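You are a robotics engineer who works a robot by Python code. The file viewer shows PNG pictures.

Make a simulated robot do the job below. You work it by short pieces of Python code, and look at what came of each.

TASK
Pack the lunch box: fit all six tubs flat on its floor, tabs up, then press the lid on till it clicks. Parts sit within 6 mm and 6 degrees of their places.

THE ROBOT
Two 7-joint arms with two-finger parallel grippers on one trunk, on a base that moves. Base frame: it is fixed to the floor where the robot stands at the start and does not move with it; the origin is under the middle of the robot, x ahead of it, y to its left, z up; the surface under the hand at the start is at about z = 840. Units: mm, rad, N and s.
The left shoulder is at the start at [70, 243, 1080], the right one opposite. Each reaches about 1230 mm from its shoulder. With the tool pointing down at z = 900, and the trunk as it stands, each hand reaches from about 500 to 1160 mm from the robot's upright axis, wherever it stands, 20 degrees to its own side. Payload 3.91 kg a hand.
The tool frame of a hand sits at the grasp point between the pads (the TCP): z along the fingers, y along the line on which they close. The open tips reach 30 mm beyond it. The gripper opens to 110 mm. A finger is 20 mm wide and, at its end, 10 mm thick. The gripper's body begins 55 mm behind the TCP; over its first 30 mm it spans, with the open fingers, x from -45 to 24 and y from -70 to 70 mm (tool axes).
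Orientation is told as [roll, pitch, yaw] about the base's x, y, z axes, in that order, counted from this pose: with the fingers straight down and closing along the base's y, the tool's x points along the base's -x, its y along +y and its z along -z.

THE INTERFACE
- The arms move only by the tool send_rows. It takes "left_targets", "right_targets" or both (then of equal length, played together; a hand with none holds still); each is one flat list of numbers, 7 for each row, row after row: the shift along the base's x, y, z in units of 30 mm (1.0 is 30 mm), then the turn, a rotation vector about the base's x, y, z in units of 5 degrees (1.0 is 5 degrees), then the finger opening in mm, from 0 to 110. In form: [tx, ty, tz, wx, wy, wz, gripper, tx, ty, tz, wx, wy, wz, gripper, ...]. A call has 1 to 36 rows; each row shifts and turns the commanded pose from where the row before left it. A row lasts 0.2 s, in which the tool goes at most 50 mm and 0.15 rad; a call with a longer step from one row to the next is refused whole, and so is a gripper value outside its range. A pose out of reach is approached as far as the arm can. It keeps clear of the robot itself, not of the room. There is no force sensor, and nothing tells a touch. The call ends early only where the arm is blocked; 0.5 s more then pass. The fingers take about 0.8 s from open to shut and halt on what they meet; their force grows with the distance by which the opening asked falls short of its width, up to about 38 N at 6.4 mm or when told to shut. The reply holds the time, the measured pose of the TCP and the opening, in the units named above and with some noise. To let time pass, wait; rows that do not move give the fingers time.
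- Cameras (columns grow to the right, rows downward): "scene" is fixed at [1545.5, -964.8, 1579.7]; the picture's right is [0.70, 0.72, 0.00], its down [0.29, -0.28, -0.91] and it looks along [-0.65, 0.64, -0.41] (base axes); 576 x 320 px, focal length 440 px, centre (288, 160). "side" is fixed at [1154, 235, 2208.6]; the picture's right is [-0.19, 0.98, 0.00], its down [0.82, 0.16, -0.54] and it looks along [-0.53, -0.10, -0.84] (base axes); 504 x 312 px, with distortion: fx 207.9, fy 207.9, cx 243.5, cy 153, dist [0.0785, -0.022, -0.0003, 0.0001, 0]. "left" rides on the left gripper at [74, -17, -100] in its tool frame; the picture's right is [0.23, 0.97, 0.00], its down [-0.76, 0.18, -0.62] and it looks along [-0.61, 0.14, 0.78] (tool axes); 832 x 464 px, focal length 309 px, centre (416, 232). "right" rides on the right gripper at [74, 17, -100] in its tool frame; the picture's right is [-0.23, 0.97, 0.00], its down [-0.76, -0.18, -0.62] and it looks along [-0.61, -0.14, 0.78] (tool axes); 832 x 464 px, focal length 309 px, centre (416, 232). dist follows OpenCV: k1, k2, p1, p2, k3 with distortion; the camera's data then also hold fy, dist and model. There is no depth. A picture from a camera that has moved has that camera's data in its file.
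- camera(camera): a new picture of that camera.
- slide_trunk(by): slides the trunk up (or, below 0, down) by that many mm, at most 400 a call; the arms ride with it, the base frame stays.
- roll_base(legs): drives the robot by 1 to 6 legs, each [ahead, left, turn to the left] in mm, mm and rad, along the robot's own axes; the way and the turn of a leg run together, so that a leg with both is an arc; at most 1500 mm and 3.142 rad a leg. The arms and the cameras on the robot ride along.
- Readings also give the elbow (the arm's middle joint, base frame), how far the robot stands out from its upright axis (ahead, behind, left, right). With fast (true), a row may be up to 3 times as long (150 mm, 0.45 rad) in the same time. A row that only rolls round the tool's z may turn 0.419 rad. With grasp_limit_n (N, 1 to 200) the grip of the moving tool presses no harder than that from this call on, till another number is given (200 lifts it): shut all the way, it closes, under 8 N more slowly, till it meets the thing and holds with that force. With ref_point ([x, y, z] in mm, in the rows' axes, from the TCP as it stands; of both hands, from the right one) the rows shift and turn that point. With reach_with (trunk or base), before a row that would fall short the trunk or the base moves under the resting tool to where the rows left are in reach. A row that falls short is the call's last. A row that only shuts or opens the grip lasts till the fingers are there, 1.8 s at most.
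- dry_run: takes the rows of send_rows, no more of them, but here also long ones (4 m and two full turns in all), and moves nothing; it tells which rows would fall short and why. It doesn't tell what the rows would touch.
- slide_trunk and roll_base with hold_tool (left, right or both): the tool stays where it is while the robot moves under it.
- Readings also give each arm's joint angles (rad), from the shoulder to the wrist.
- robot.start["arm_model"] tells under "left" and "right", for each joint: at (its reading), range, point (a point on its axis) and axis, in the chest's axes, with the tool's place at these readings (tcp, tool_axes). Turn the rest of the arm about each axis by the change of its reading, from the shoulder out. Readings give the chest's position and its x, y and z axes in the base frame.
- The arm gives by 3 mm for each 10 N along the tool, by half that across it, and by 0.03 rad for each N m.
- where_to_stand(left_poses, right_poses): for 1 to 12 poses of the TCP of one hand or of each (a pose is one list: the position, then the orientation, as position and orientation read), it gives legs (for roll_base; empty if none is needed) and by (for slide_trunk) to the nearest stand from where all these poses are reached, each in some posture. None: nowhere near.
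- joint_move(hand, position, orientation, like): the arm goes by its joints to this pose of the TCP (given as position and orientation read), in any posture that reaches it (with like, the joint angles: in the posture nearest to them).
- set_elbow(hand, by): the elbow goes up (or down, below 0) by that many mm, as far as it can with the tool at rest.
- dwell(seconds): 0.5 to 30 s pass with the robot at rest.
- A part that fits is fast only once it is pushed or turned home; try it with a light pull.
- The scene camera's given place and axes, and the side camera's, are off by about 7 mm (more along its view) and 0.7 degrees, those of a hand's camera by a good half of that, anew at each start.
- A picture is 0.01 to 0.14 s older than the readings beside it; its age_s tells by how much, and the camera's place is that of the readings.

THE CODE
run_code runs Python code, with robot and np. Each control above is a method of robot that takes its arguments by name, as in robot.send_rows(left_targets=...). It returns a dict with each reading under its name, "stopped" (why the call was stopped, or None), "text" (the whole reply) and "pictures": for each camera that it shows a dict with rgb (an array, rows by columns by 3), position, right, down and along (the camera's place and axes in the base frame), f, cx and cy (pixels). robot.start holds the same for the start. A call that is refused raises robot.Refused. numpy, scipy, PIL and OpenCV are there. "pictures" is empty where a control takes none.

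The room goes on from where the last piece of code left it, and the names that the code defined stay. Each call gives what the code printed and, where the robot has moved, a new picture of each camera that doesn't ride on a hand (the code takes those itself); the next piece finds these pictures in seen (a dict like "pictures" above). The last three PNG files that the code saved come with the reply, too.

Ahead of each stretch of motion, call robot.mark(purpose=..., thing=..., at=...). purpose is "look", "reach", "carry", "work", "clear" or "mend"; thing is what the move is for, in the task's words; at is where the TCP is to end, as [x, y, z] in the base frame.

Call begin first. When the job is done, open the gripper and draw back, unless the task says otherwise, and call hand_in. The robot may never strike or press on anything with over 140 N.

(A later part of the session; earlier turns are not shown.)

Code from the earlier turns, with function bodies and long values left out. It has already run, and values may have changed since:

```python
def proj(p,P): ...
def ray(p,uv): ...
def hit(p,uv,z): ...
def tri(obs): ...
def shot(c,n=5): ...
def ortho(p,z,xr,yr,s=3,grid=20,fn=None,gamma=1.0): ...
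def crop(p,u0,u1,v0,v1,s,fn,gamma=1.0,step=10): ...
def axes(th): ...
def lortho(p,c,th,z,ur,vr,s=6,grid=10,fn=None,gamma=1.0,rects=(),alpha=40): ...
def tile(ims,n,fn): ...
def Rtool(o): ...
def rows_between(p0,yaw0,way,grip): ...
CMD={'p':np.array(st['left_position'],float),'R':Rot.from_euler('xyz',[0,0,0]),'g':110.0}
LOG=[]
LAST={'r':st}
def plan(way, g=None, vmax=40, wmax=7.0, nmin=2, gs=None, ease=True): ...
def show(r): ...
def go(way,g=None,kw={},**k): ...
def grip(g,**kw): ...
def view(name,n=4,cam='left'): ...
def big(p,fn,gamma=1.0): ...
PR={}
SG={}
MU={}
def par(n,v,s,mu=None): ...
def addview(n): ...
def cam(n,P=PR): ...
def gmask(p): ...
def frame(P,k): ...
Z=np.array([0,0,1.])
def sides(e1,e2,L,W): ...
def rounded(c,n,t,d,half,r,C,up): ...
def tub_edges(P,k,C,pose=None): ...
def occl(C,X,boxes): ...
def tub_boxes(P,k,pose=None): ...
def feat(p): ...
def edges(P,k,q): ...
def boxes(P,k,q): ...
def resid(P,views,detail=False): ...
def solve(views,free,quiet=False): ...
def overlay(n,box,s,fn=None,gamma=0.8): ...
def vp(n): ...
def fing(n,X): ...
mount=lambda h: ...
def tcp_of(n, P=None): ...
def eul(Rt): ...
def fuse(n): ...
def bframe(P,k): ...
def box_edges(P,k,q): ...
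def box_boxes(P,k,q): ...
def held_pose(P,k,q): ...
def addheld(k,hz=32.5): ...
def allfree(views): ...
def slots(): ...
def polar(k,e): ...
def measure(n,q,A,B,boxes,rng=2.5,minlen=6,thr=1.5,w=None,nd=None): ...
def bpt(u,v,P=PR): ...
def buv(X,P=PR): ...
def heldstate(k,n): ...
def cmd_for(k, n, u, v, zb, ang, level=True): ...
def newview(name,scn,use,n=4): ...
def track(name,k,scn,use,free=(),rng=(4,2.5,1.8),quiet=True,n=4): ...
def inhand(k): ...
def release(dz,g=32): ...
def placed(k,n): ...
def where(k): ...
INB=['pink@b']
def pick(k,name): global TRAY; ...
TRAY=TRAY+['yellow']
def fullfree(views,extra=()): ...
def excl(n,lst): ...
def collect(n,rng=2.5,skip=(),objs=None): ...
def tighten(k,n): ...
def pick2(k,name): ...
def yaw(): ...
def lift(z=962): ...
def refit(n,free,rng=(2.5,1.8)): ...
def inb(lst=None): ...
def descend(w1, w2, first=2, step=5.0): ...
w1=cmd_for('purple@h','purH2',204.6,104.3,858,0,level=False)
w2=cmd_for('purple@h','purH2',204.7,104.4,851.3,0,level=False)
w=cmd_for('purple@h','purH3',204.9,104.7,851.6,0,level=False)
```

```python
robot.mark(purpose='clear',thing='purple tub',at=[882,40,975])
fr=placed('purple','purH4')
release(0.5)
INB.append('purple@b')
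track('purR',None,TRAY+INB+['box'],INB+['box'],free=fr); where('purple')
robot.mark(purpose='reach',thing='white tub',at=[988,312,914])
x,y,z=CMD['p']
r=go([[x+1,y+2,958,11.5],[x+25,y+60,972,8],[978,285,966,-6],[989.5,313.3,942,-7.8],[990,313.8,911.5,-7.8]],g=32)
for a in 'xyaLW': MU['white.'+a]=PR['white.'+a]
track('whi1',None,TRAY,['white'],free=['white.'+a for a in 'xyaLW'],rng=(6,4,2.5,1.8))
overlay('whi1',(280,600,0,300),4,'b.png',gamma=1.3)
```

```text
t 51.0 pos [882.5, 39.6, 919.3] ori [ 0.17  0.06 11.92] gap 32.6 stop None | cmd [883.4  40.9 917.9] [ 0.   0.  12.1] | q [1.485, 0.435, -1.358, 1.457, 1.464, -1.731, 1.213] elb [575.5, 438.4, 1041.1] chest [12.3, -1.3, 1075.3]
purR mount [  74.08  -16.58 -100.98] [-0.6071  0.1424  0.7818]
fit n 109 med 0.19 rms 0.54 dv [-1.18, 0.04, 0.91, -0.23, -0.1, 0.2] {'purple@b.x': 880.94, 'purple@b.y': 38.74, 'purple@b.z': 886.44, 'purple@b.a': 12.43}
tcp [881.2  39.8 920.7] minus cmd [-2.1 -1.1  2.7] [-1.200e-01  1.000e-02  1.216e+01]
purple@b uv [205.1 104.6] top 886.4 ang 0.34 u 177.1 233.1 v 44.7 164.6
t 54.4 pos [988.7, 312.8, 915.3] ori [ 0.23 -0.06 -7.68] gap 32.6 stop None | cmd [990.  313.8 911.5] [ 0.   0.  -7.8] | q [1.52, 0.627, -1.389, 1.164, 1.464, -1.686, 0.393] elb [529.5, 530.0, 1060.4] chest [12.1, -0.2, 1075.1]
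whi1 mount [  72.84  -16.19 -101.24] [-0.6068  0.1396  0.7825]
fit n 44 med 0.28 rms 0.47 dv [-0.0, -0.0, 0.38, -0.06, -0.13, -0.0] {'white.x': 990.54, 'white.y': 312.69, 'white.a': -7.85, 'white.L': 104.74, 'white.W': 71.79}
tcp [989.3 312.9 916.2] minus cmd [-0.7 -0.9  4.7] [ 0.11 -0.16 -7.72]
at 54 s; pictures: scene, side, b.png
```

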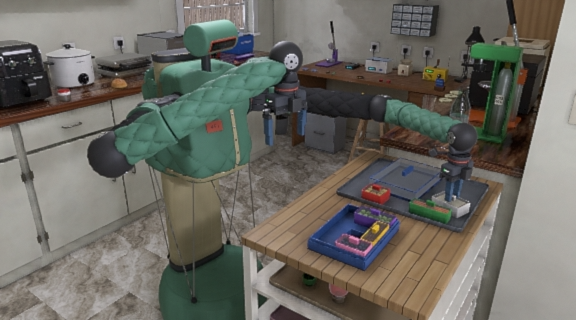

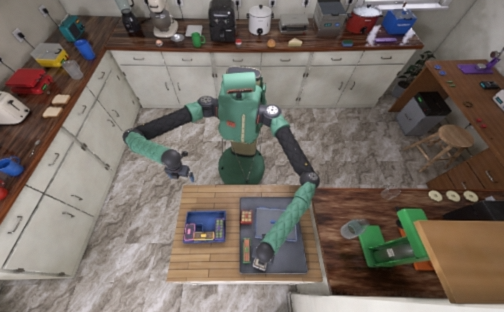

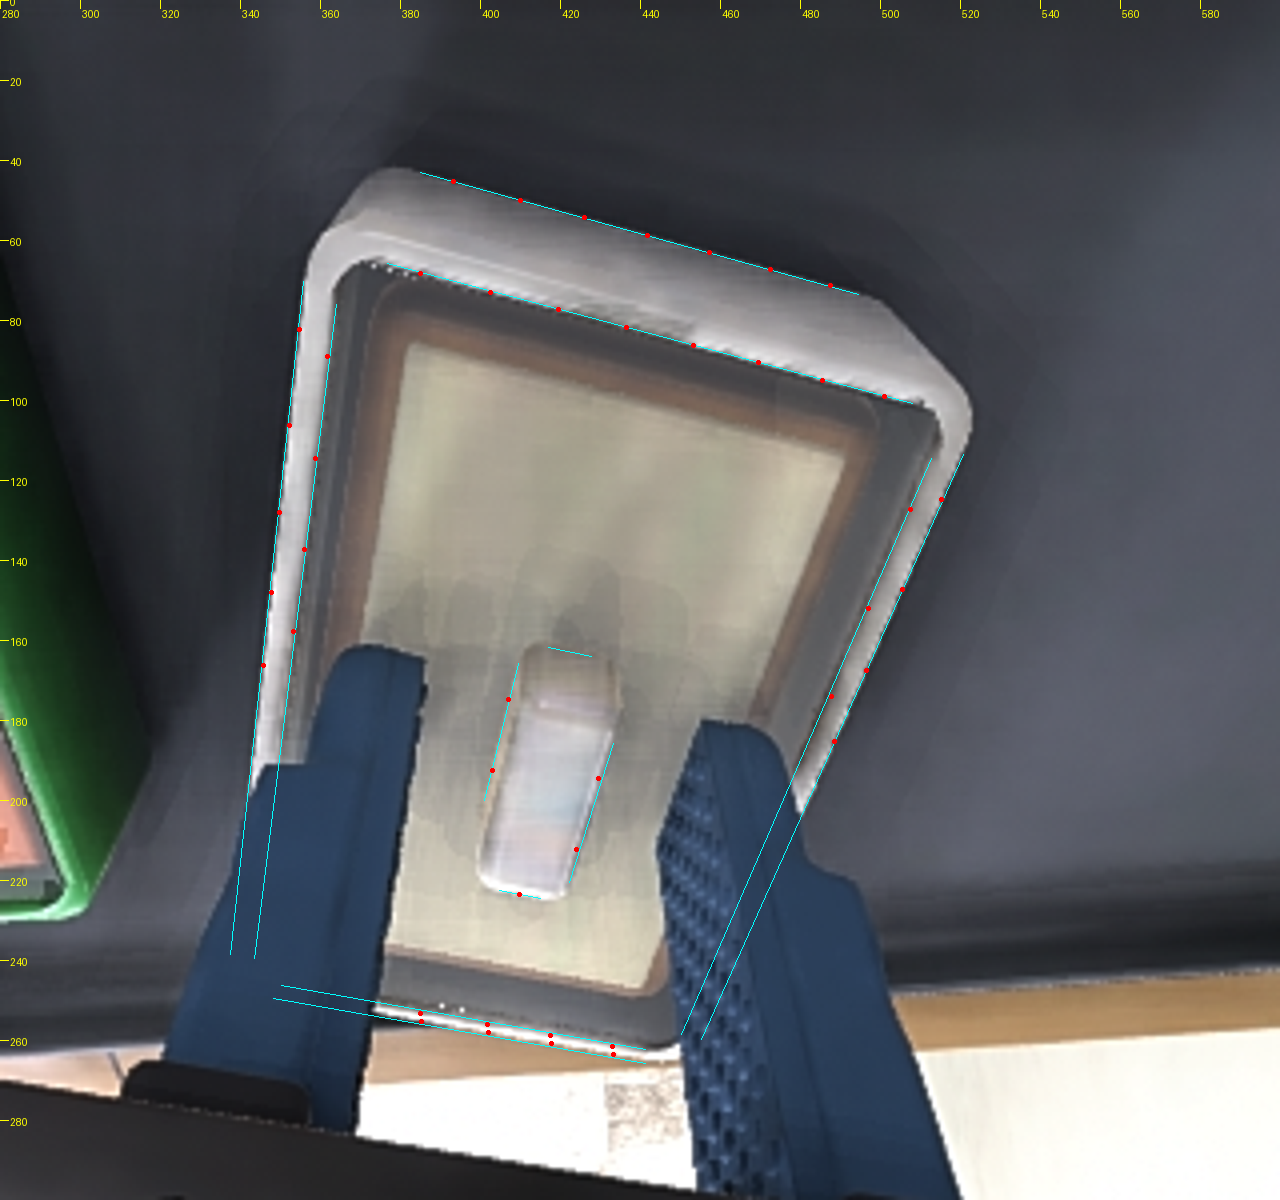

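```python
PR['white.L']=MU['white.L']=102.9;PR['white.W']=MU['white.W']=70.8;SG['white.L']=0.4;SG['white.W']=0.3
refit('whi1',['white.'+a for a in 'xyaLW'])
def pick3(k,name,prev):
    global TRAY
    c,_,_=frame(PR,k); t,Rt=tcp_of(prev,PR); h=Rt.T@(c+Z*PR['zt']-t); print('before grip',h.round(2))
    grip(0)
    TRAY=[j for j in TRAY if j!=k]; kh=k+'@h'
    fr=addheld(kh,hz=h[2]); newview(name,TRAY+[kh],[kh])
    PR[kh+'.hx']=MU[kh+'.hx']=h[0]; SG[kh+'.hz']=1.0; SG[kh+'.hx']=1.5; SG[kh+'.rx']=0.1
    PR[kh+'.hy']=MU[kh+'.hy']=0.3; SG[kh+'.ry']=0.3; PR[kh+'.ry']=MU[kh+'.ry']=0.2
    for g in (4,2.5,1.8):
        collect(name,g); solve([name],fr,quiet=True)
    print({j:round(float(PR[j]),2) for j in fr})
def hover_cmd(k,u,v,zb,ang,off):
    # nominal command for a held tub, with the usual offset of the arm (true minus command) taken off
    kh=k+'@h'; a=PR['box.a']+ang+PR[kh+'.rz']; Rt=Rtool([0,0,np.radians(a)])
    t=bpt(u,v)+Z*(zb+PR['H'])-Rt@np.array([PR[kh+'.hx'],PR[kh+'.hy'],PR[kh+'.hz']])-np.array(off)
    return list(t)+[a]
pick3('white','whi2','whi1')
w=hover_cmd('white',55.5,36.1,894,-90,(-0.8,-0.5,2.5)); print(np.round(w,2))
robot.mark(purpose='carry',thing='white tub',at=[w[0],w[1],921])
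if lift():
    x,y,z=CMD['p']
    r=go([[x-15,y-40,992,-14],[w[0]+12,w[1]+60,990,w[3]+6],w],vmax=35)
    track('whiH1','white@h',TRAY+INB+['white@h','box'],INB+['white@h','box'],free=inhand('white@h'),rng=(6,4,2.5,1.8))
    overlay('whiH1',(280,780,0,320),3,'a.png')
```

```text
fit n 44 med 0.3 rms 0.51 dv [-0.0, -0.0, -1.18, -0.12, -0.08, 0.0] {'white.x': 989.29, 'white.y': 312.49, 'white.a': -7.82, 'white.L': 103.09, 'white.W': 70.95}
before grip [-2.000e-02 -4.600e-01  3.358e+01]
t 55.2 pos [988.5, 312.9, 915.5] ori [ 0.23  0.06 -7.68] gap 11.2 stop None | cmd [990.  313.8 911.5] [ 0.   0.  -7.8] | q [1.52, 0.627, -1.389, 1.164, 1.464, -1.688, 0.393] elb [529.5, 530.0, 1060.4] chest [12.1, -0.2, 1075.1]
whi2 mount [  73.02  -16.29 -101.19] [-0.6076  0.1397  0.7819]
{'white@h.hx': -0.13, 'white@h.hy': 0.21, 'white@h.hz': 34.05, 'white@h.rx': -0.01, 'white@h.ry': 0.16, 'white@h.rz': -0.04}
[ 845.81 -121.28  960.4   -77.95]
t 56.4 pos [987.1, 313.1, 963.7] ori [ 0.23  0.06 -7.68] gap 11.2 stop None | cmd [990.  313.8 962. ] [ 0.   0.  -7.8] | q [1.56, 0.62, -1.363, 1.154, 1.473, -1.745, 0.389] elb [533.3, 528.7, 1081.2] chest [12.2, -0.1, 1075.1]
t 60.6 pos [845.2, -123.5, 963.6] ori [  0.11  -0.23 -77.92] gap 11.2 stop None | cmd [ 845.8 -121.3  960.4] [  0.     0.   -77.95] | q [1.566, 0.208, -1.389, 1.382, 1.52, -1.737, -0.19] elb [606.7, 318.5, 1077.8] chest [11.4, -3.2, 1072.3]
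whiH1 mount [  74.72  -16.35 -100.43] [-0.6072  0.1421  0.7818]
fit n 112 med 0.23 rms 0.61 dv [-0.66, 0.36, 1.07, -0.08, 0.07, 0.14] {'white@h.hx': -0.17, 'white@h.hy': 0.33, 'white@h.hz': 34.02, 'white@h.rx': -0.01, 'white@h.ry': 0.2, 'white@h.rz': 0.04}
tcp [ 844.7 -122.7  964.9] minus cmd [-1.1 -1.4  4.5] [-1.000e-02 -2.900e-01 -7.776e+01]
white@h whiH1 bottom centre uv [54.38 35.76] z 896.0 top z 930.8 ang -89.88 lean(u,v) deg [0.09 0.01] u 2.8 106.0 v 0.2 71.3
at 61 s; pictures: scene, side, a.png
```

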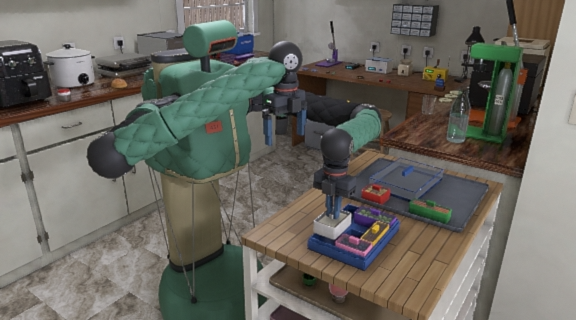

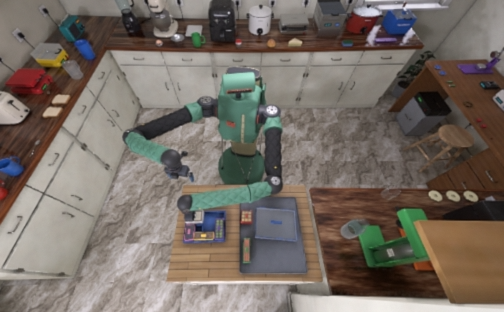

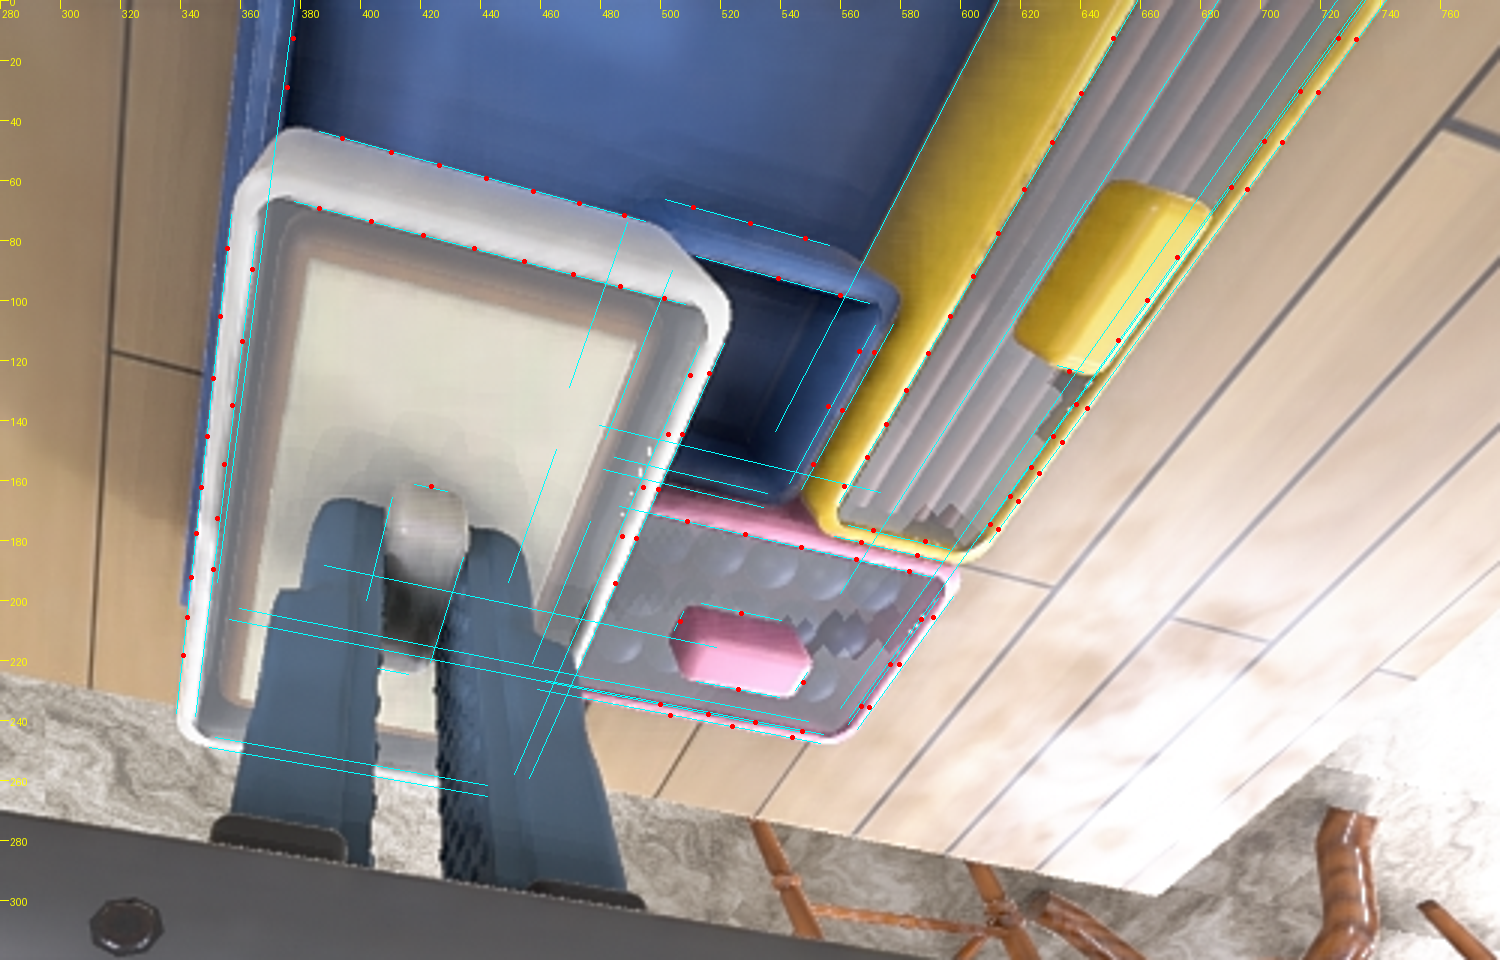

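```python
print([d[1:] for d in resid(PR,['whiH1'],True) if d[1]=='box'])
w1=cmd_for('white@h','whiH1',55.0,36.35,892,-90,level=False)
w2=cmd_for('white@h','whiH1',55.0,36.35,872,-90,level=False)
r=descend(w1,w2,first=1)
track('whiH2','white@h',TRAY+INB+['white@h','box'],INB+['white@h','box'],free=inhand('white@h'),rng=(5,3,1.8))
overlay('whiH2',(280,780,0,320),3,'a.png')
```

```text
[('box', 'in1', [1.4, 1.3]), ('box', 'pin0', [-0.8, -0.7]), ('box', 'pout0', [-0.5, -0.8, -0.9]), ('box', 'pin2', [-0.1, -0.2]), ('box', 'pbot2', [0.1, 0.0, -0.1])]
white@h whiH1 bottom centre uv [54.38 35.76] z 896.0 top z 930.8 ang -89.88 lean(u,v) deg [0.09 0.01] u 2.8 106.0 v 0.2 71.3
white@h whiH1 bottom centre uv [54.38 35.76] z 896.0 top z 930.8 ang -89.88 lean(u,v) deg [0.09 0.01] u 2.8 106.0 v 0.2 71.3
t 62.4 pos [844.6, -122.3, 939.4] ori [ 6.000e-02 -1.100e-01 -7.792e+01] gap 11.2 stop None | cmd [ 846.3 -120.6  936.4] [  0.     0.   -78.07] | q [1.534, 0.213, -1.4, 1.395, 1.497, -1.717, -0.188] elb [603.9, 319.0, 1065.3] chest [11.9, -2.6, 1077.4]
whiH2 mount [  72.67  -17.85 -101.06] [-0.6066  0.1409  0.7824]
fit n 120 med 0.24 rms 0.57 dv [-0.7, 1.82, 0.69, -0.13, 0.05, 0.16] {'white@h.hx': -0.26, 'white@h.hy': 0.39, 'white@h.hz': 33.96, 'white@h.rx': -0.01, 'white@h.ry': 0.24, 'white@h.rz': 0.08}
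tcp [ 843.5 -121.2  940.6] minus cmd [-2.8 -0.6  4.2] [-6.000e-02 -2.000e-01 -7.778e+01]
white@h whiH2 bottom centre uv [56.16 34.85] z 871.8 top z 906.6 ang -89.95 lean(u,v) deg [-0.03  0.06] u 4.6 107.7 v -0.7 70.4
at 62 s; pictures: scene, side, a.png
```

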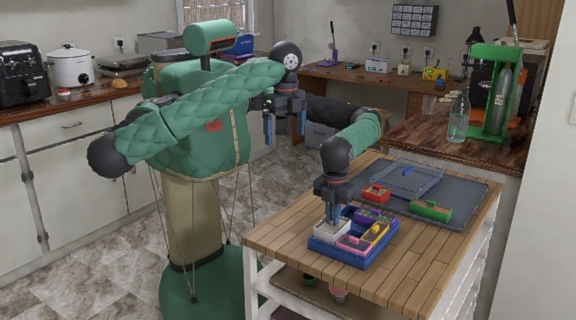

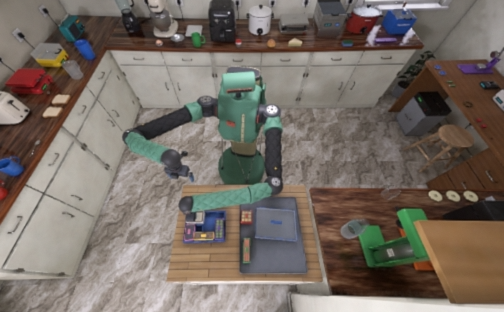

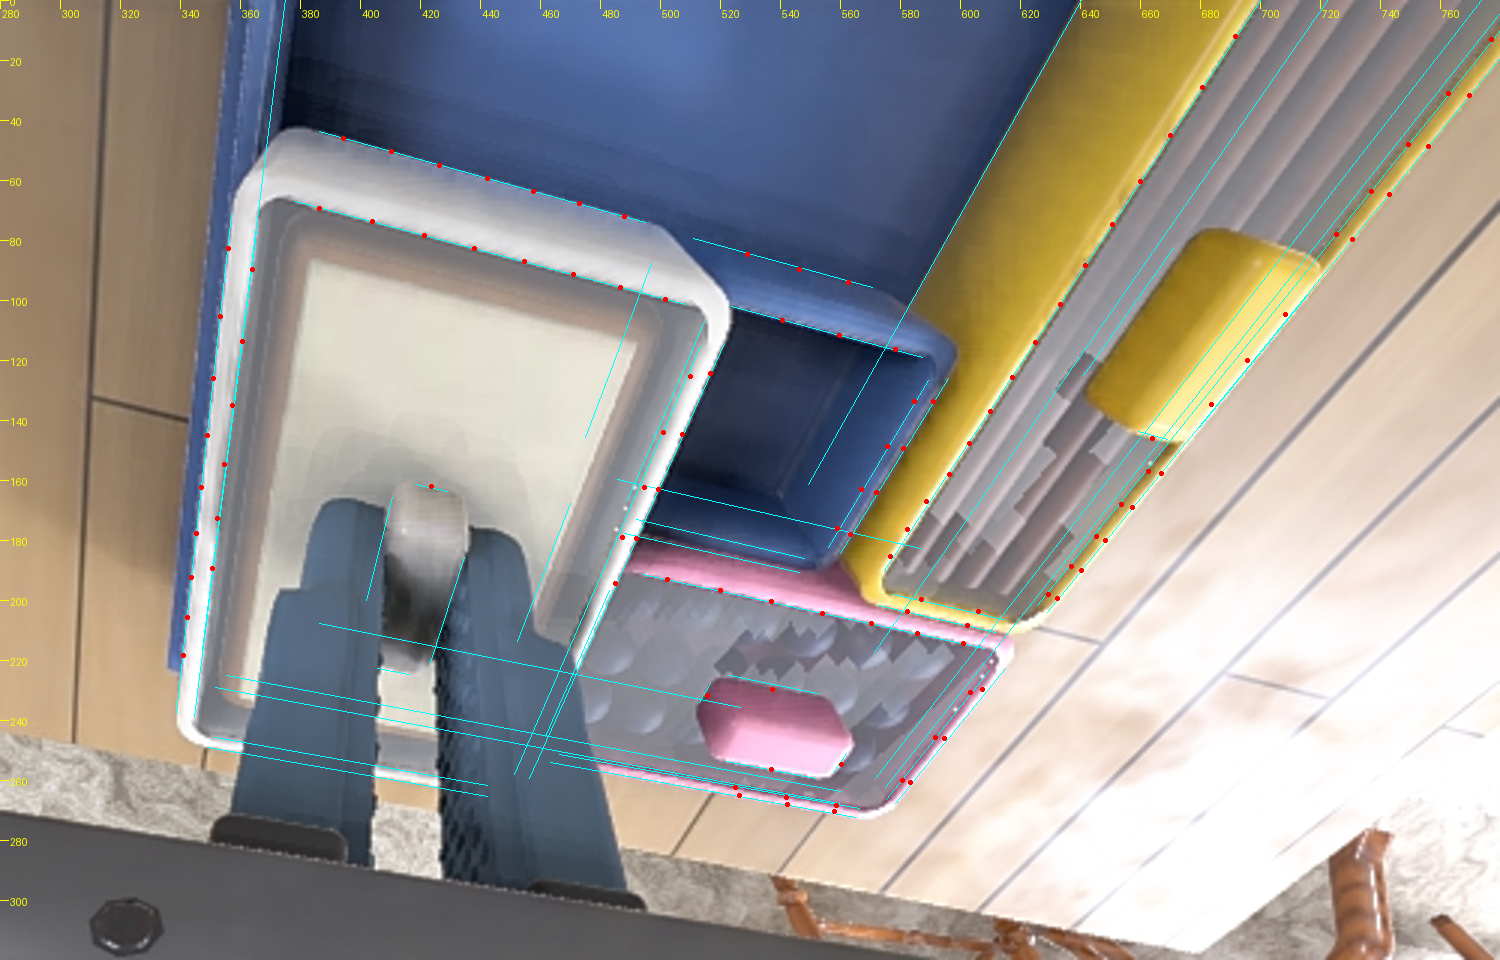

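```python
w0=cmd_for('white@h','whiH2',55,36.0,867,-90,level=False)
w1=cmd_for('white@h','whiH2',51.6,36.0,858,-90,level=False)
w2=cmd_for('white@h','whiH2',51.4,36.0,851.5,-90,level=False)
r=go([w0,w1,w2],vmax=8)
track('whiH3','white@h',TRAY+INB+['white@h','box'],INB+['white@h','box'],free=inhand('white@h'),rng=(5,3,1.8))
overlay('whiH3',(280,780,0,320),3,'a.png')
```

```text
white@h whiH2 bottom centre uv [56.16 34.85] z 871.8 top z 906.6 ang -89.95 lean(u,v) deg [-0.03  0.06] u 4.6 107.7 v -0.7 70.4
white@h whiH2 bottom centre uv [56.16 34.85] z 871.8 top z 906.6 ang -89.95 lean(u,v) deg [-0.03  0.06] u 4.6 107.7 v -0.7 70.4
white@h whiH2 bottom centre uv [56.16 34.85] z 871.8 top z 906.6 ang -89.95 lean(u,v) deg [-0.03  0.06] u 4.6 107.7 v -0.7 70.4
t 63.5 pos [846.3, -128.0, 921.1] ori [ 0.000e+00  6.000e-02 -7.786e+01] gap 11.2 stop None | cmd [ 848.4 -125.   916.1] [  0.     0.   -78.12] | q [1.517, 0.204, -1.408, 1.382, 1.48, -1.703, -0.192] elb [609.7, 316.7, 1053.7] chest [11.5, -2.5, 1077.5]
whiH3 mount [  74.64  -16.5  -101.63] [-0.6071  0.1421  0.7817]
fit n 127 med 0.27 rms 0.66 dv [0.38, 1.91, -0.49, -0.28, -0.04, 0.09] {'white@h.hx': -0.37, 'white@h.hy': 0.46, 'white@h.hz': 32.61, 'white@h.rx': -0.01, 'white@h.ry': 0.11, 'white@h.rz': 0.06}
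tcp [ 846.8 -125.7  921.4] minus cmd [-1.5 -0.8  5.3] [-3.00e-02 -2.20e-01 -7.78e+01]
white@h whiH3 bottom centre uv [50.83 37.27] z 853.9 top z 888.8 ang -89.95 lean(u,v) deg [0.11 0.02] u -0.8 102.4 v 1.7 72.8
at 64 s; pictures: scene, side, a.png
```

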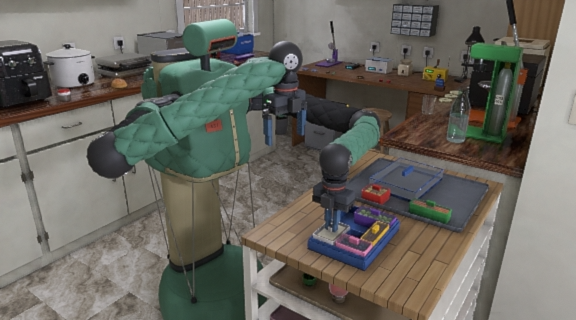

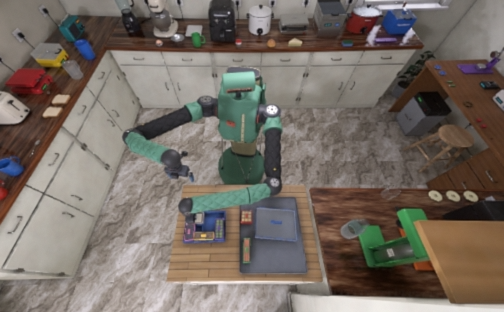

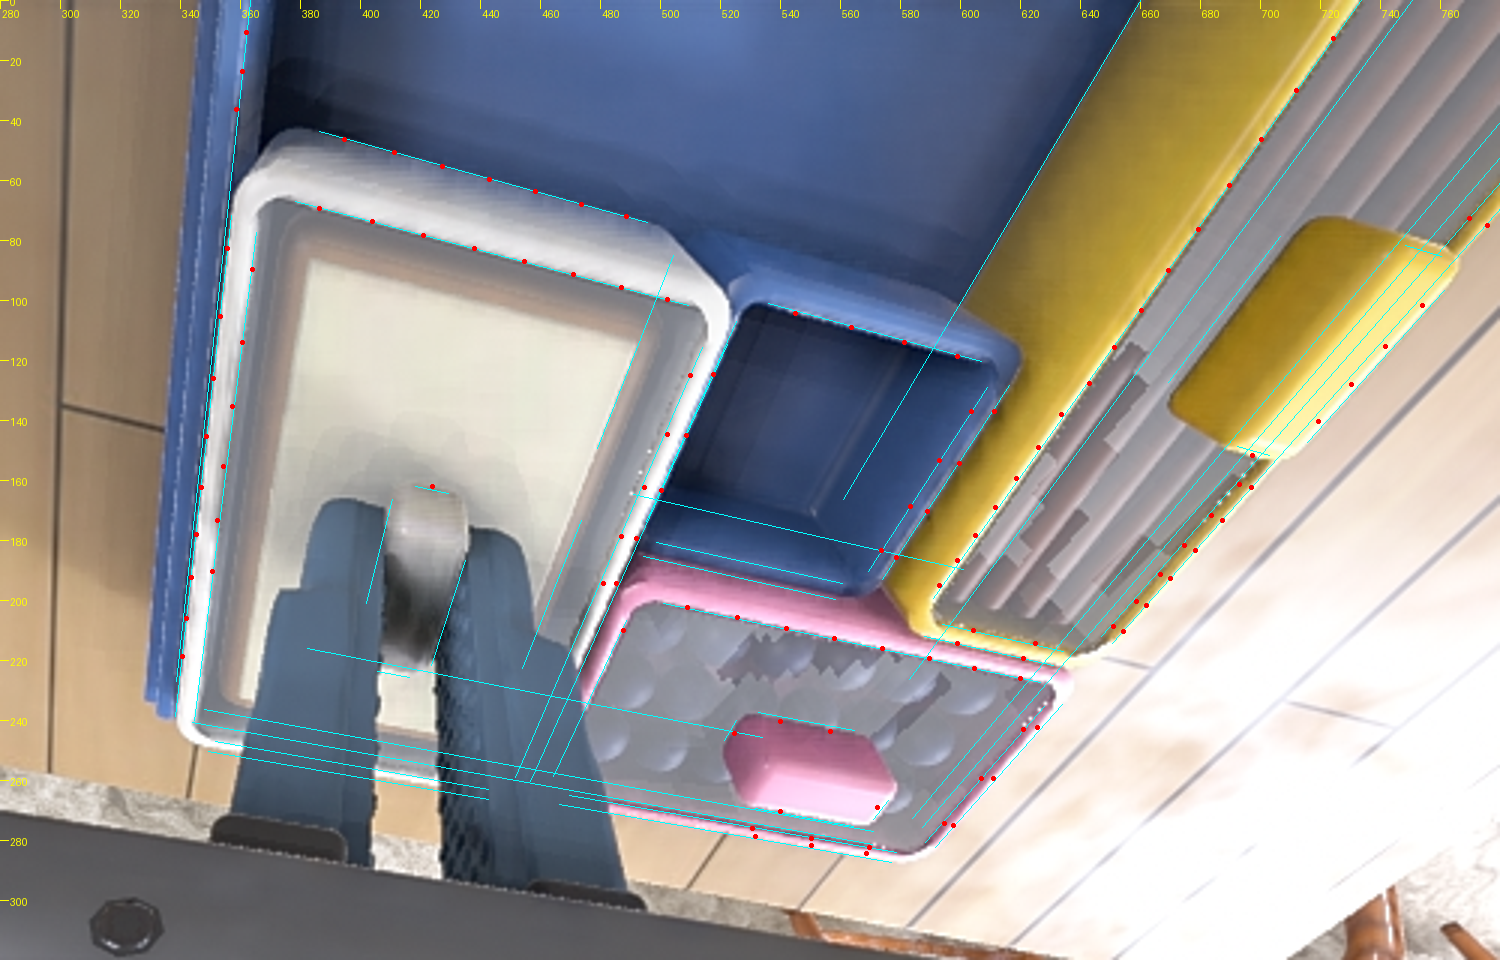

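```python
robot.mark(purpose='clear',thing='white tub',at=[847,-126,975])
fr=placed('white','whiH3')
release(1.0)
INB.append('white@b')
track('whiR',None,TRAY+INB+['box'],INB+['box'],free=fr+inb(['pink@b','yellow@b'])); where('white');where('pink');where('yellow')
overlay('whiR',(280,780,0,320),3,'a.png')
robot.mark(purpose='reach',thing='green tub',at=[964,223,914])
x,y,z=CMD['p']
r=go([[x+1,y+2,958,-77],[x+22,y+60,974,-62],[955,195,966,3],[965,223.5,942,9.2],[965.5,224,911,9.2]],g=32)
for a in 'xyaLW': MU['green.'+a]=PR['green.'+a]
SG['green.L']=1.0;SG['green.W']=0.3
track('gre1',None,TRAY,['green'],free=['green.'+a for a in 'xyaLW'],rng=(6,4,2.5,1.8))
overlay('gre1',(280,600,0,300),4,'b.png')
```

```text
t 64.4 pos [847.2, -127.6, 919.2] ori [  0.     0.11 -77.86] gap 32.6 stop None | cmd [ 848.4 -125.   917.1] [  0.     0.   -78.12] | q [1.517, 0.202, -1.408, 1.381, 1.48, -1.705, -0.194] elb [609.7, 316.7, 1053.7] chest [12.0, -2.7, 1077.4]
whiR mount [  74.47  -16.66 -102.05] [-0.6073  0.1403  0.782 ]
fit n 115 med 0.26 rms 0.6 dv [0.45, 1.19, 0.3, -0.14, -0.03, 0.02] {'white@b.x': 847.12, 'white@b.y': -125.97, 'white@b.z': 887.84, 'white@b.a': -78.22, 'pink@b.x': 931.59, 'pink@b.y': -131.07, 'pink@b.a': 12.27, 'yellow@b.x': 937.74, 'yellow@b.y': -40.18, 'yellow@b.a': -78.16}
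tcp [ 847.6 -126.2  920.5] minus cmd [-0.8 -1.2  3.4] [-3.000e-02 -1.000e-02 -7.791e+01]
white@b uv [51.1 37.1] top 887.8 ang -90.31 u -0.6 102.8 v 1.3 72.8
pink@b uv [ 28.4 118.6] top 887.5 ang 0.18 u 0.7 56.1 v 73.2 164.0
yellow@b uv [116.  143.7] top 887.7 ang -90.24 u 56.4 175.6 v 123.2 164.2
t 68.3 pos [961.8, 223.1, 914.2] ori [0.   0.06 9.17] gap 32.6 stop None | cmd [965.5 224.  911. ] [0.  0.  9.2] | q [1.511, 0.576, -1.388, 1.267, 1.471, -1.691, 0.838] elb [541.2, 505.5, 1055.6] chest [10.3, -0.1, 1073.0]
gre1 mount [  71.79  -16.79 -100.43] [-0.6086  0.1404  0.7809]
fit n 36 med 0.1 rms 0.18 dv [0.0, -0.0, 0.21, 0.01, -0.01, -0.0] {'green.x': 963.27, 'green.y': 223.24, 'green.a': 9.28, 'green.L': 126.63, 'green.W': 42.7}
tcp [963.  223.2 914.7] minus cmd [-2.5 -0.8  3.7] [-0.03  0.01  9.1 ]
at 68 s; pictures: scene, side, a.png, b.png
```

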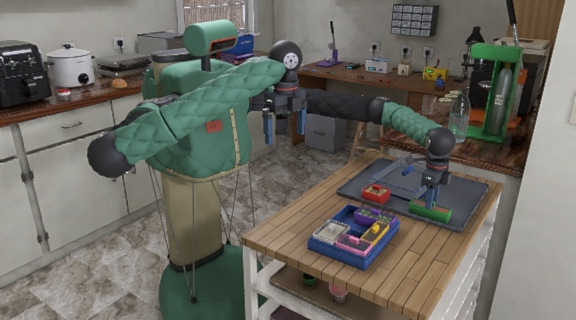

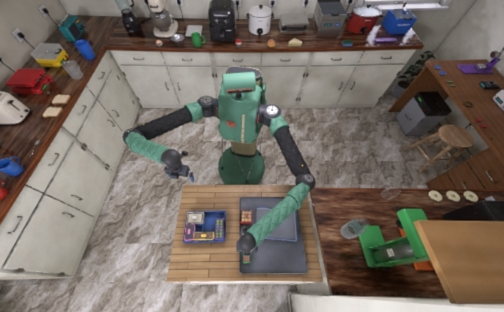

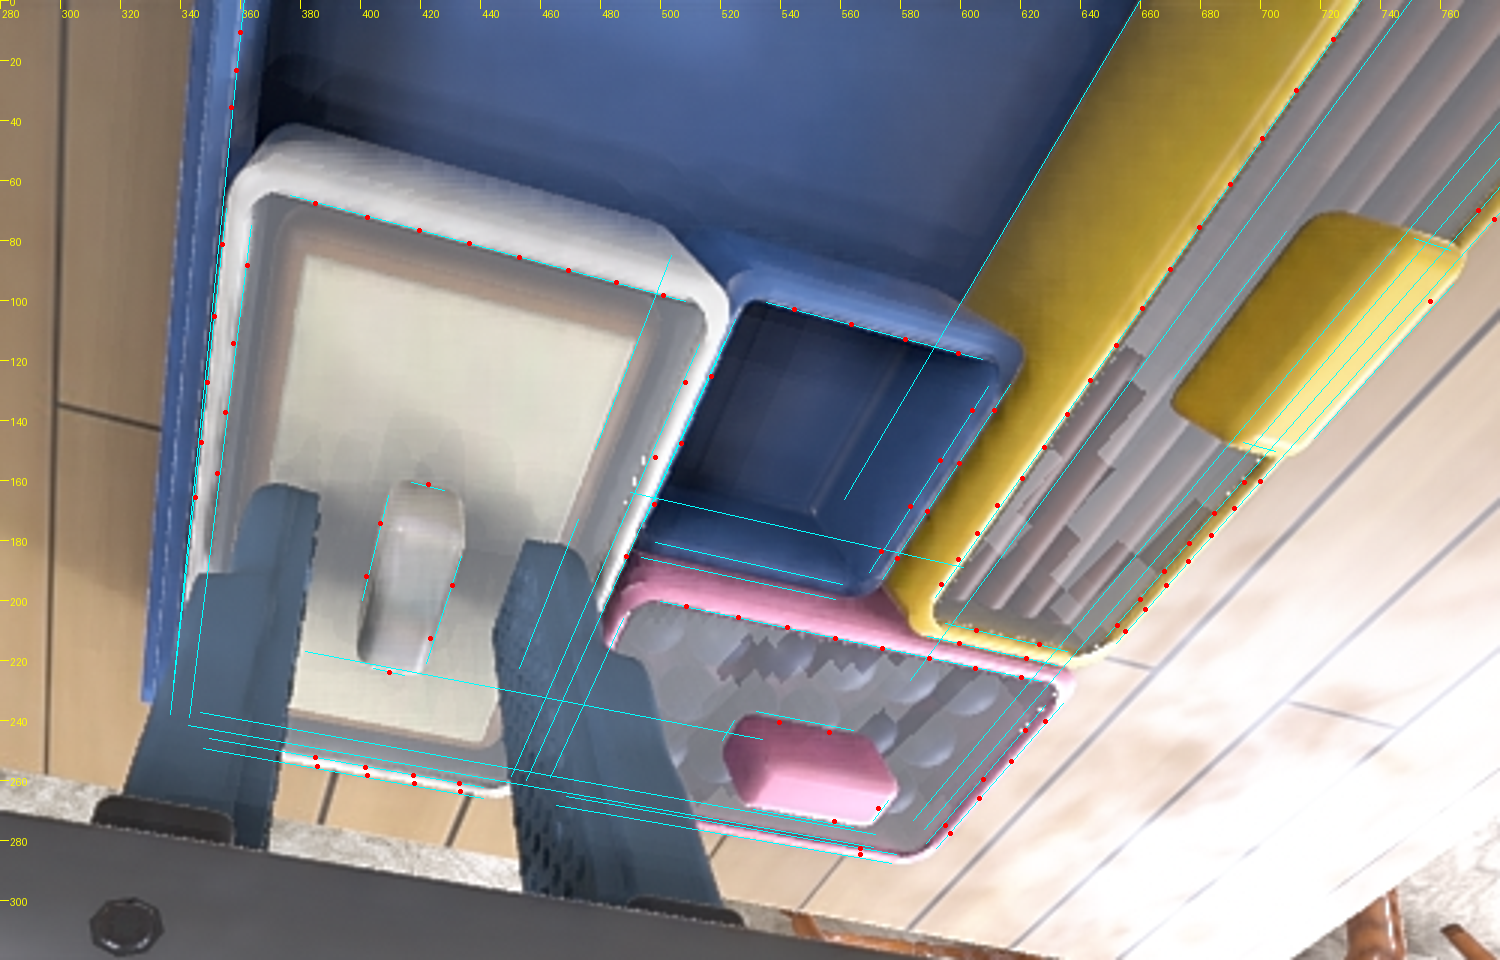

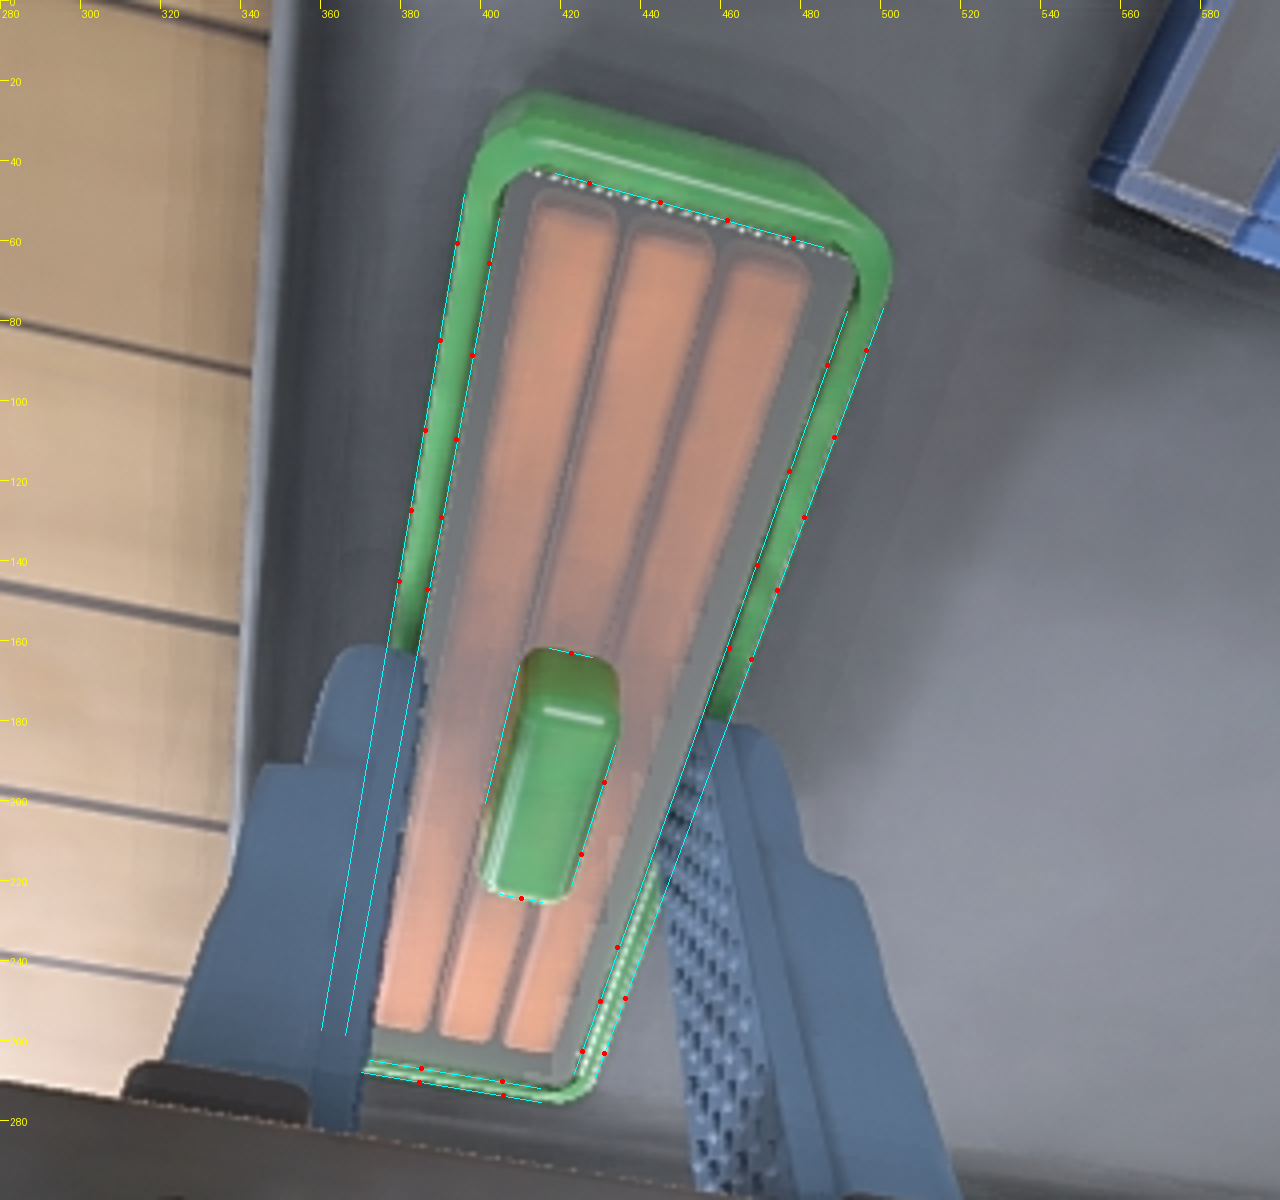

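```python
pick3('green','gre2','gre1')
w=hover_cmd('green',167.6,22.4,895,-90,(-1.3,-0.5,3.3)); print(np.round(w,2))
robot.mark(purpose='carry',thing='green tub',at=[w[0],w[1],921])
if lift():
    x,y,z=CMD['p']
    r=go([[x-15,y-30,992,0],[w[0]+15,w[1]+25,990,w[3]+7],w],vmax=35)
    track('greH1','green@h',TRAY+INB+['green@h','box'],INB+['green@h','box'],free=inhand('green@h')+inb(['purple@b','white@b']),rng=(6,4,2.5,1.8));where('purple');where('white')
    overlay('greH1',(280,780,0,320),3,'a.png')
```

```text
before grip [-0.29 -0.04 33.56]
t 69.0 pos [963.1, 224.0, 914.0] ori [0.   0.06 9.17] gap 11.0 stop None | cmd [965.5 224.  911. ] [0.  0.  9.2] | q [1.511, 0.576, -1.386, 1.267, 1.471, -1.695, 0.838] elb [541.2, 505.5, 1055.6] chest [11.4, 0.0, 1072.9]
gre2 mount [ 74.05 -16.33 -99.83] [-0.6068  0.1406  0.7823]
{'green@h.hx': -0.61, 'green@h.hy': 0.2, 'green@h.hz': 32.55, 'green@h.rx': -0.0, 'green@h.ry': 0.19, 'green@h.rz': -0.07}
[809.34 -14.06 959.1  -77.98]
t 70.2 pos [963.6, 222.3, 963.2] ori [0.   0.11 9.17] gap 11.0 stop None | cmd [965.5 224.  962. ] [0.  0.  9.2] | q [1.553, 0.567, -1.367, 1.255, 1.489, -1.744, 0.836] elb [544.8, 504.7, 1076.8] chest [12.8, -1.1, 1077.9]
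t 73.6 pos [807.1, -16.6, 961.6] ori [  0.11   0.   -77.75] gap 11.0 stop None | cmd [809.3 -14.1 959.1] [  0.     0.   -77.98] | q [1.548, 0.417, -1.384, 1.614, 1.545, -1.744, -0.166] elb [577.0, 426.0, 1072.4] chest [11.3, -1.3, 1075.9]
greH1 mount [ 73.18 -16.35 -99.13] [-0.6063  0.1399  0.7828]
fit n 94 med 0.19 rms 0.38 dv [-0.16, 0.84, 1.6, 0.13, 0.05, 0.17] {'green@h.hx': -0.33, 'green@h.hy': 0.47, 'green@h.hz': 32.69, 'green@h.rx': -0.0, 'green@h.ry': 0.02, 'green@h.rz': -0.1, 'purple@b.x': 881.39, 'purple@b.y': 38.24, 'purple@b.a': 12.17, 'white@b.x': 847.12, 'white@b.y': -125.97, 'white@b.a': -78.22}
tcp [807.2 -16.1 962.7] minus cmd [-2.2 -2.   3.6] [ 2.000e-02  1.800e-01 -7.762e+01]
green@h greH1 bottom centre uv [166.81  21.52] z 895.1 top z 930.0 ang -89.61 lean(u,v) deg [-0.2  -0.02] u 103.4 230.3 v -0.3 43.3
purple@b uv [204.5 105. ] top 886.4 ang 0.08 u 176.8 232.2 v 45.2 164.8
white@b uv [51.1 37.1] top 887.8 ang -90.31 u -0.6 102.8 v 1.3 72.8
at 74 s; pictures: scene, side, a.png
```

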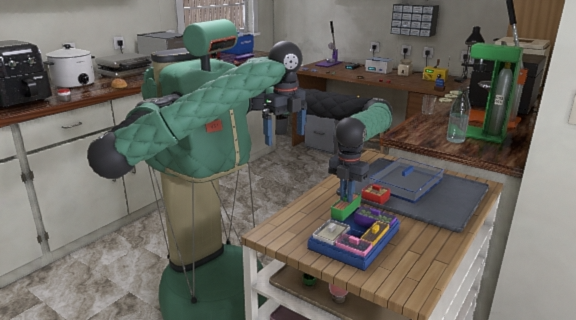

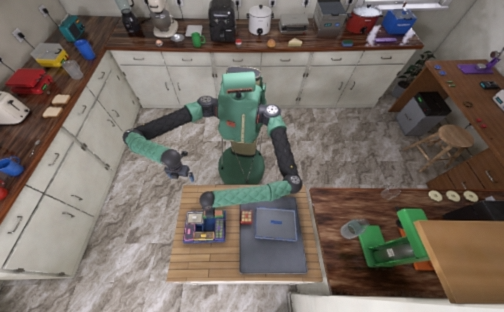

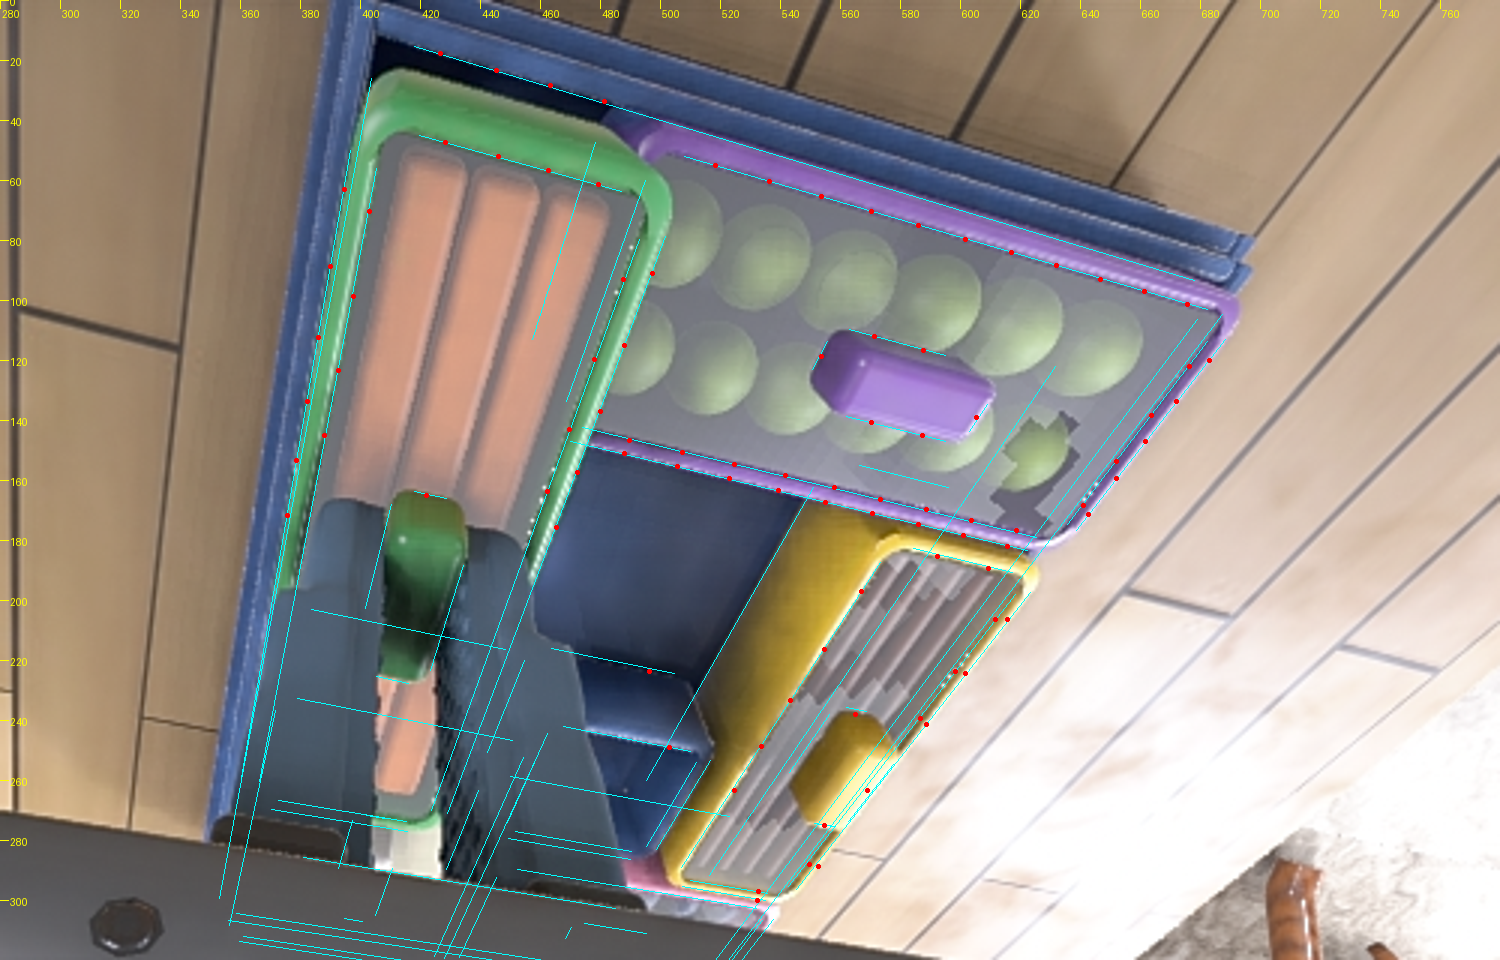

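```python
def bortho(n,z,ur,vr,s=6,fn=None,gamma=0.7,rects=()):
    c=bpt(0,0); return lortho(cam(n),c,PR['box.a'],z,ur,vr,s,10,fn,gamma,rects,alpha=25)
R_box=[(0,PR['box.W'],0,PR['box.L']),(-PR['box.lw'],PR['box.W']+PR['box.lw'],-PR['box.lw'],PR['box.L']+PR['box.lw'])]
tile([bortho('greH1',PR['box.z'],(90,250),(-20,30),9,rects=R_box),bortho('yelH',PR['box.z'],(0,160),(-20,30),9,rects=R_box),bortho('whiR',PR['box.z'],(0,160),(-20,30),9,rects=R_box)],1,'a.png')
```

```text
at 74 s; pictures: a.png
```

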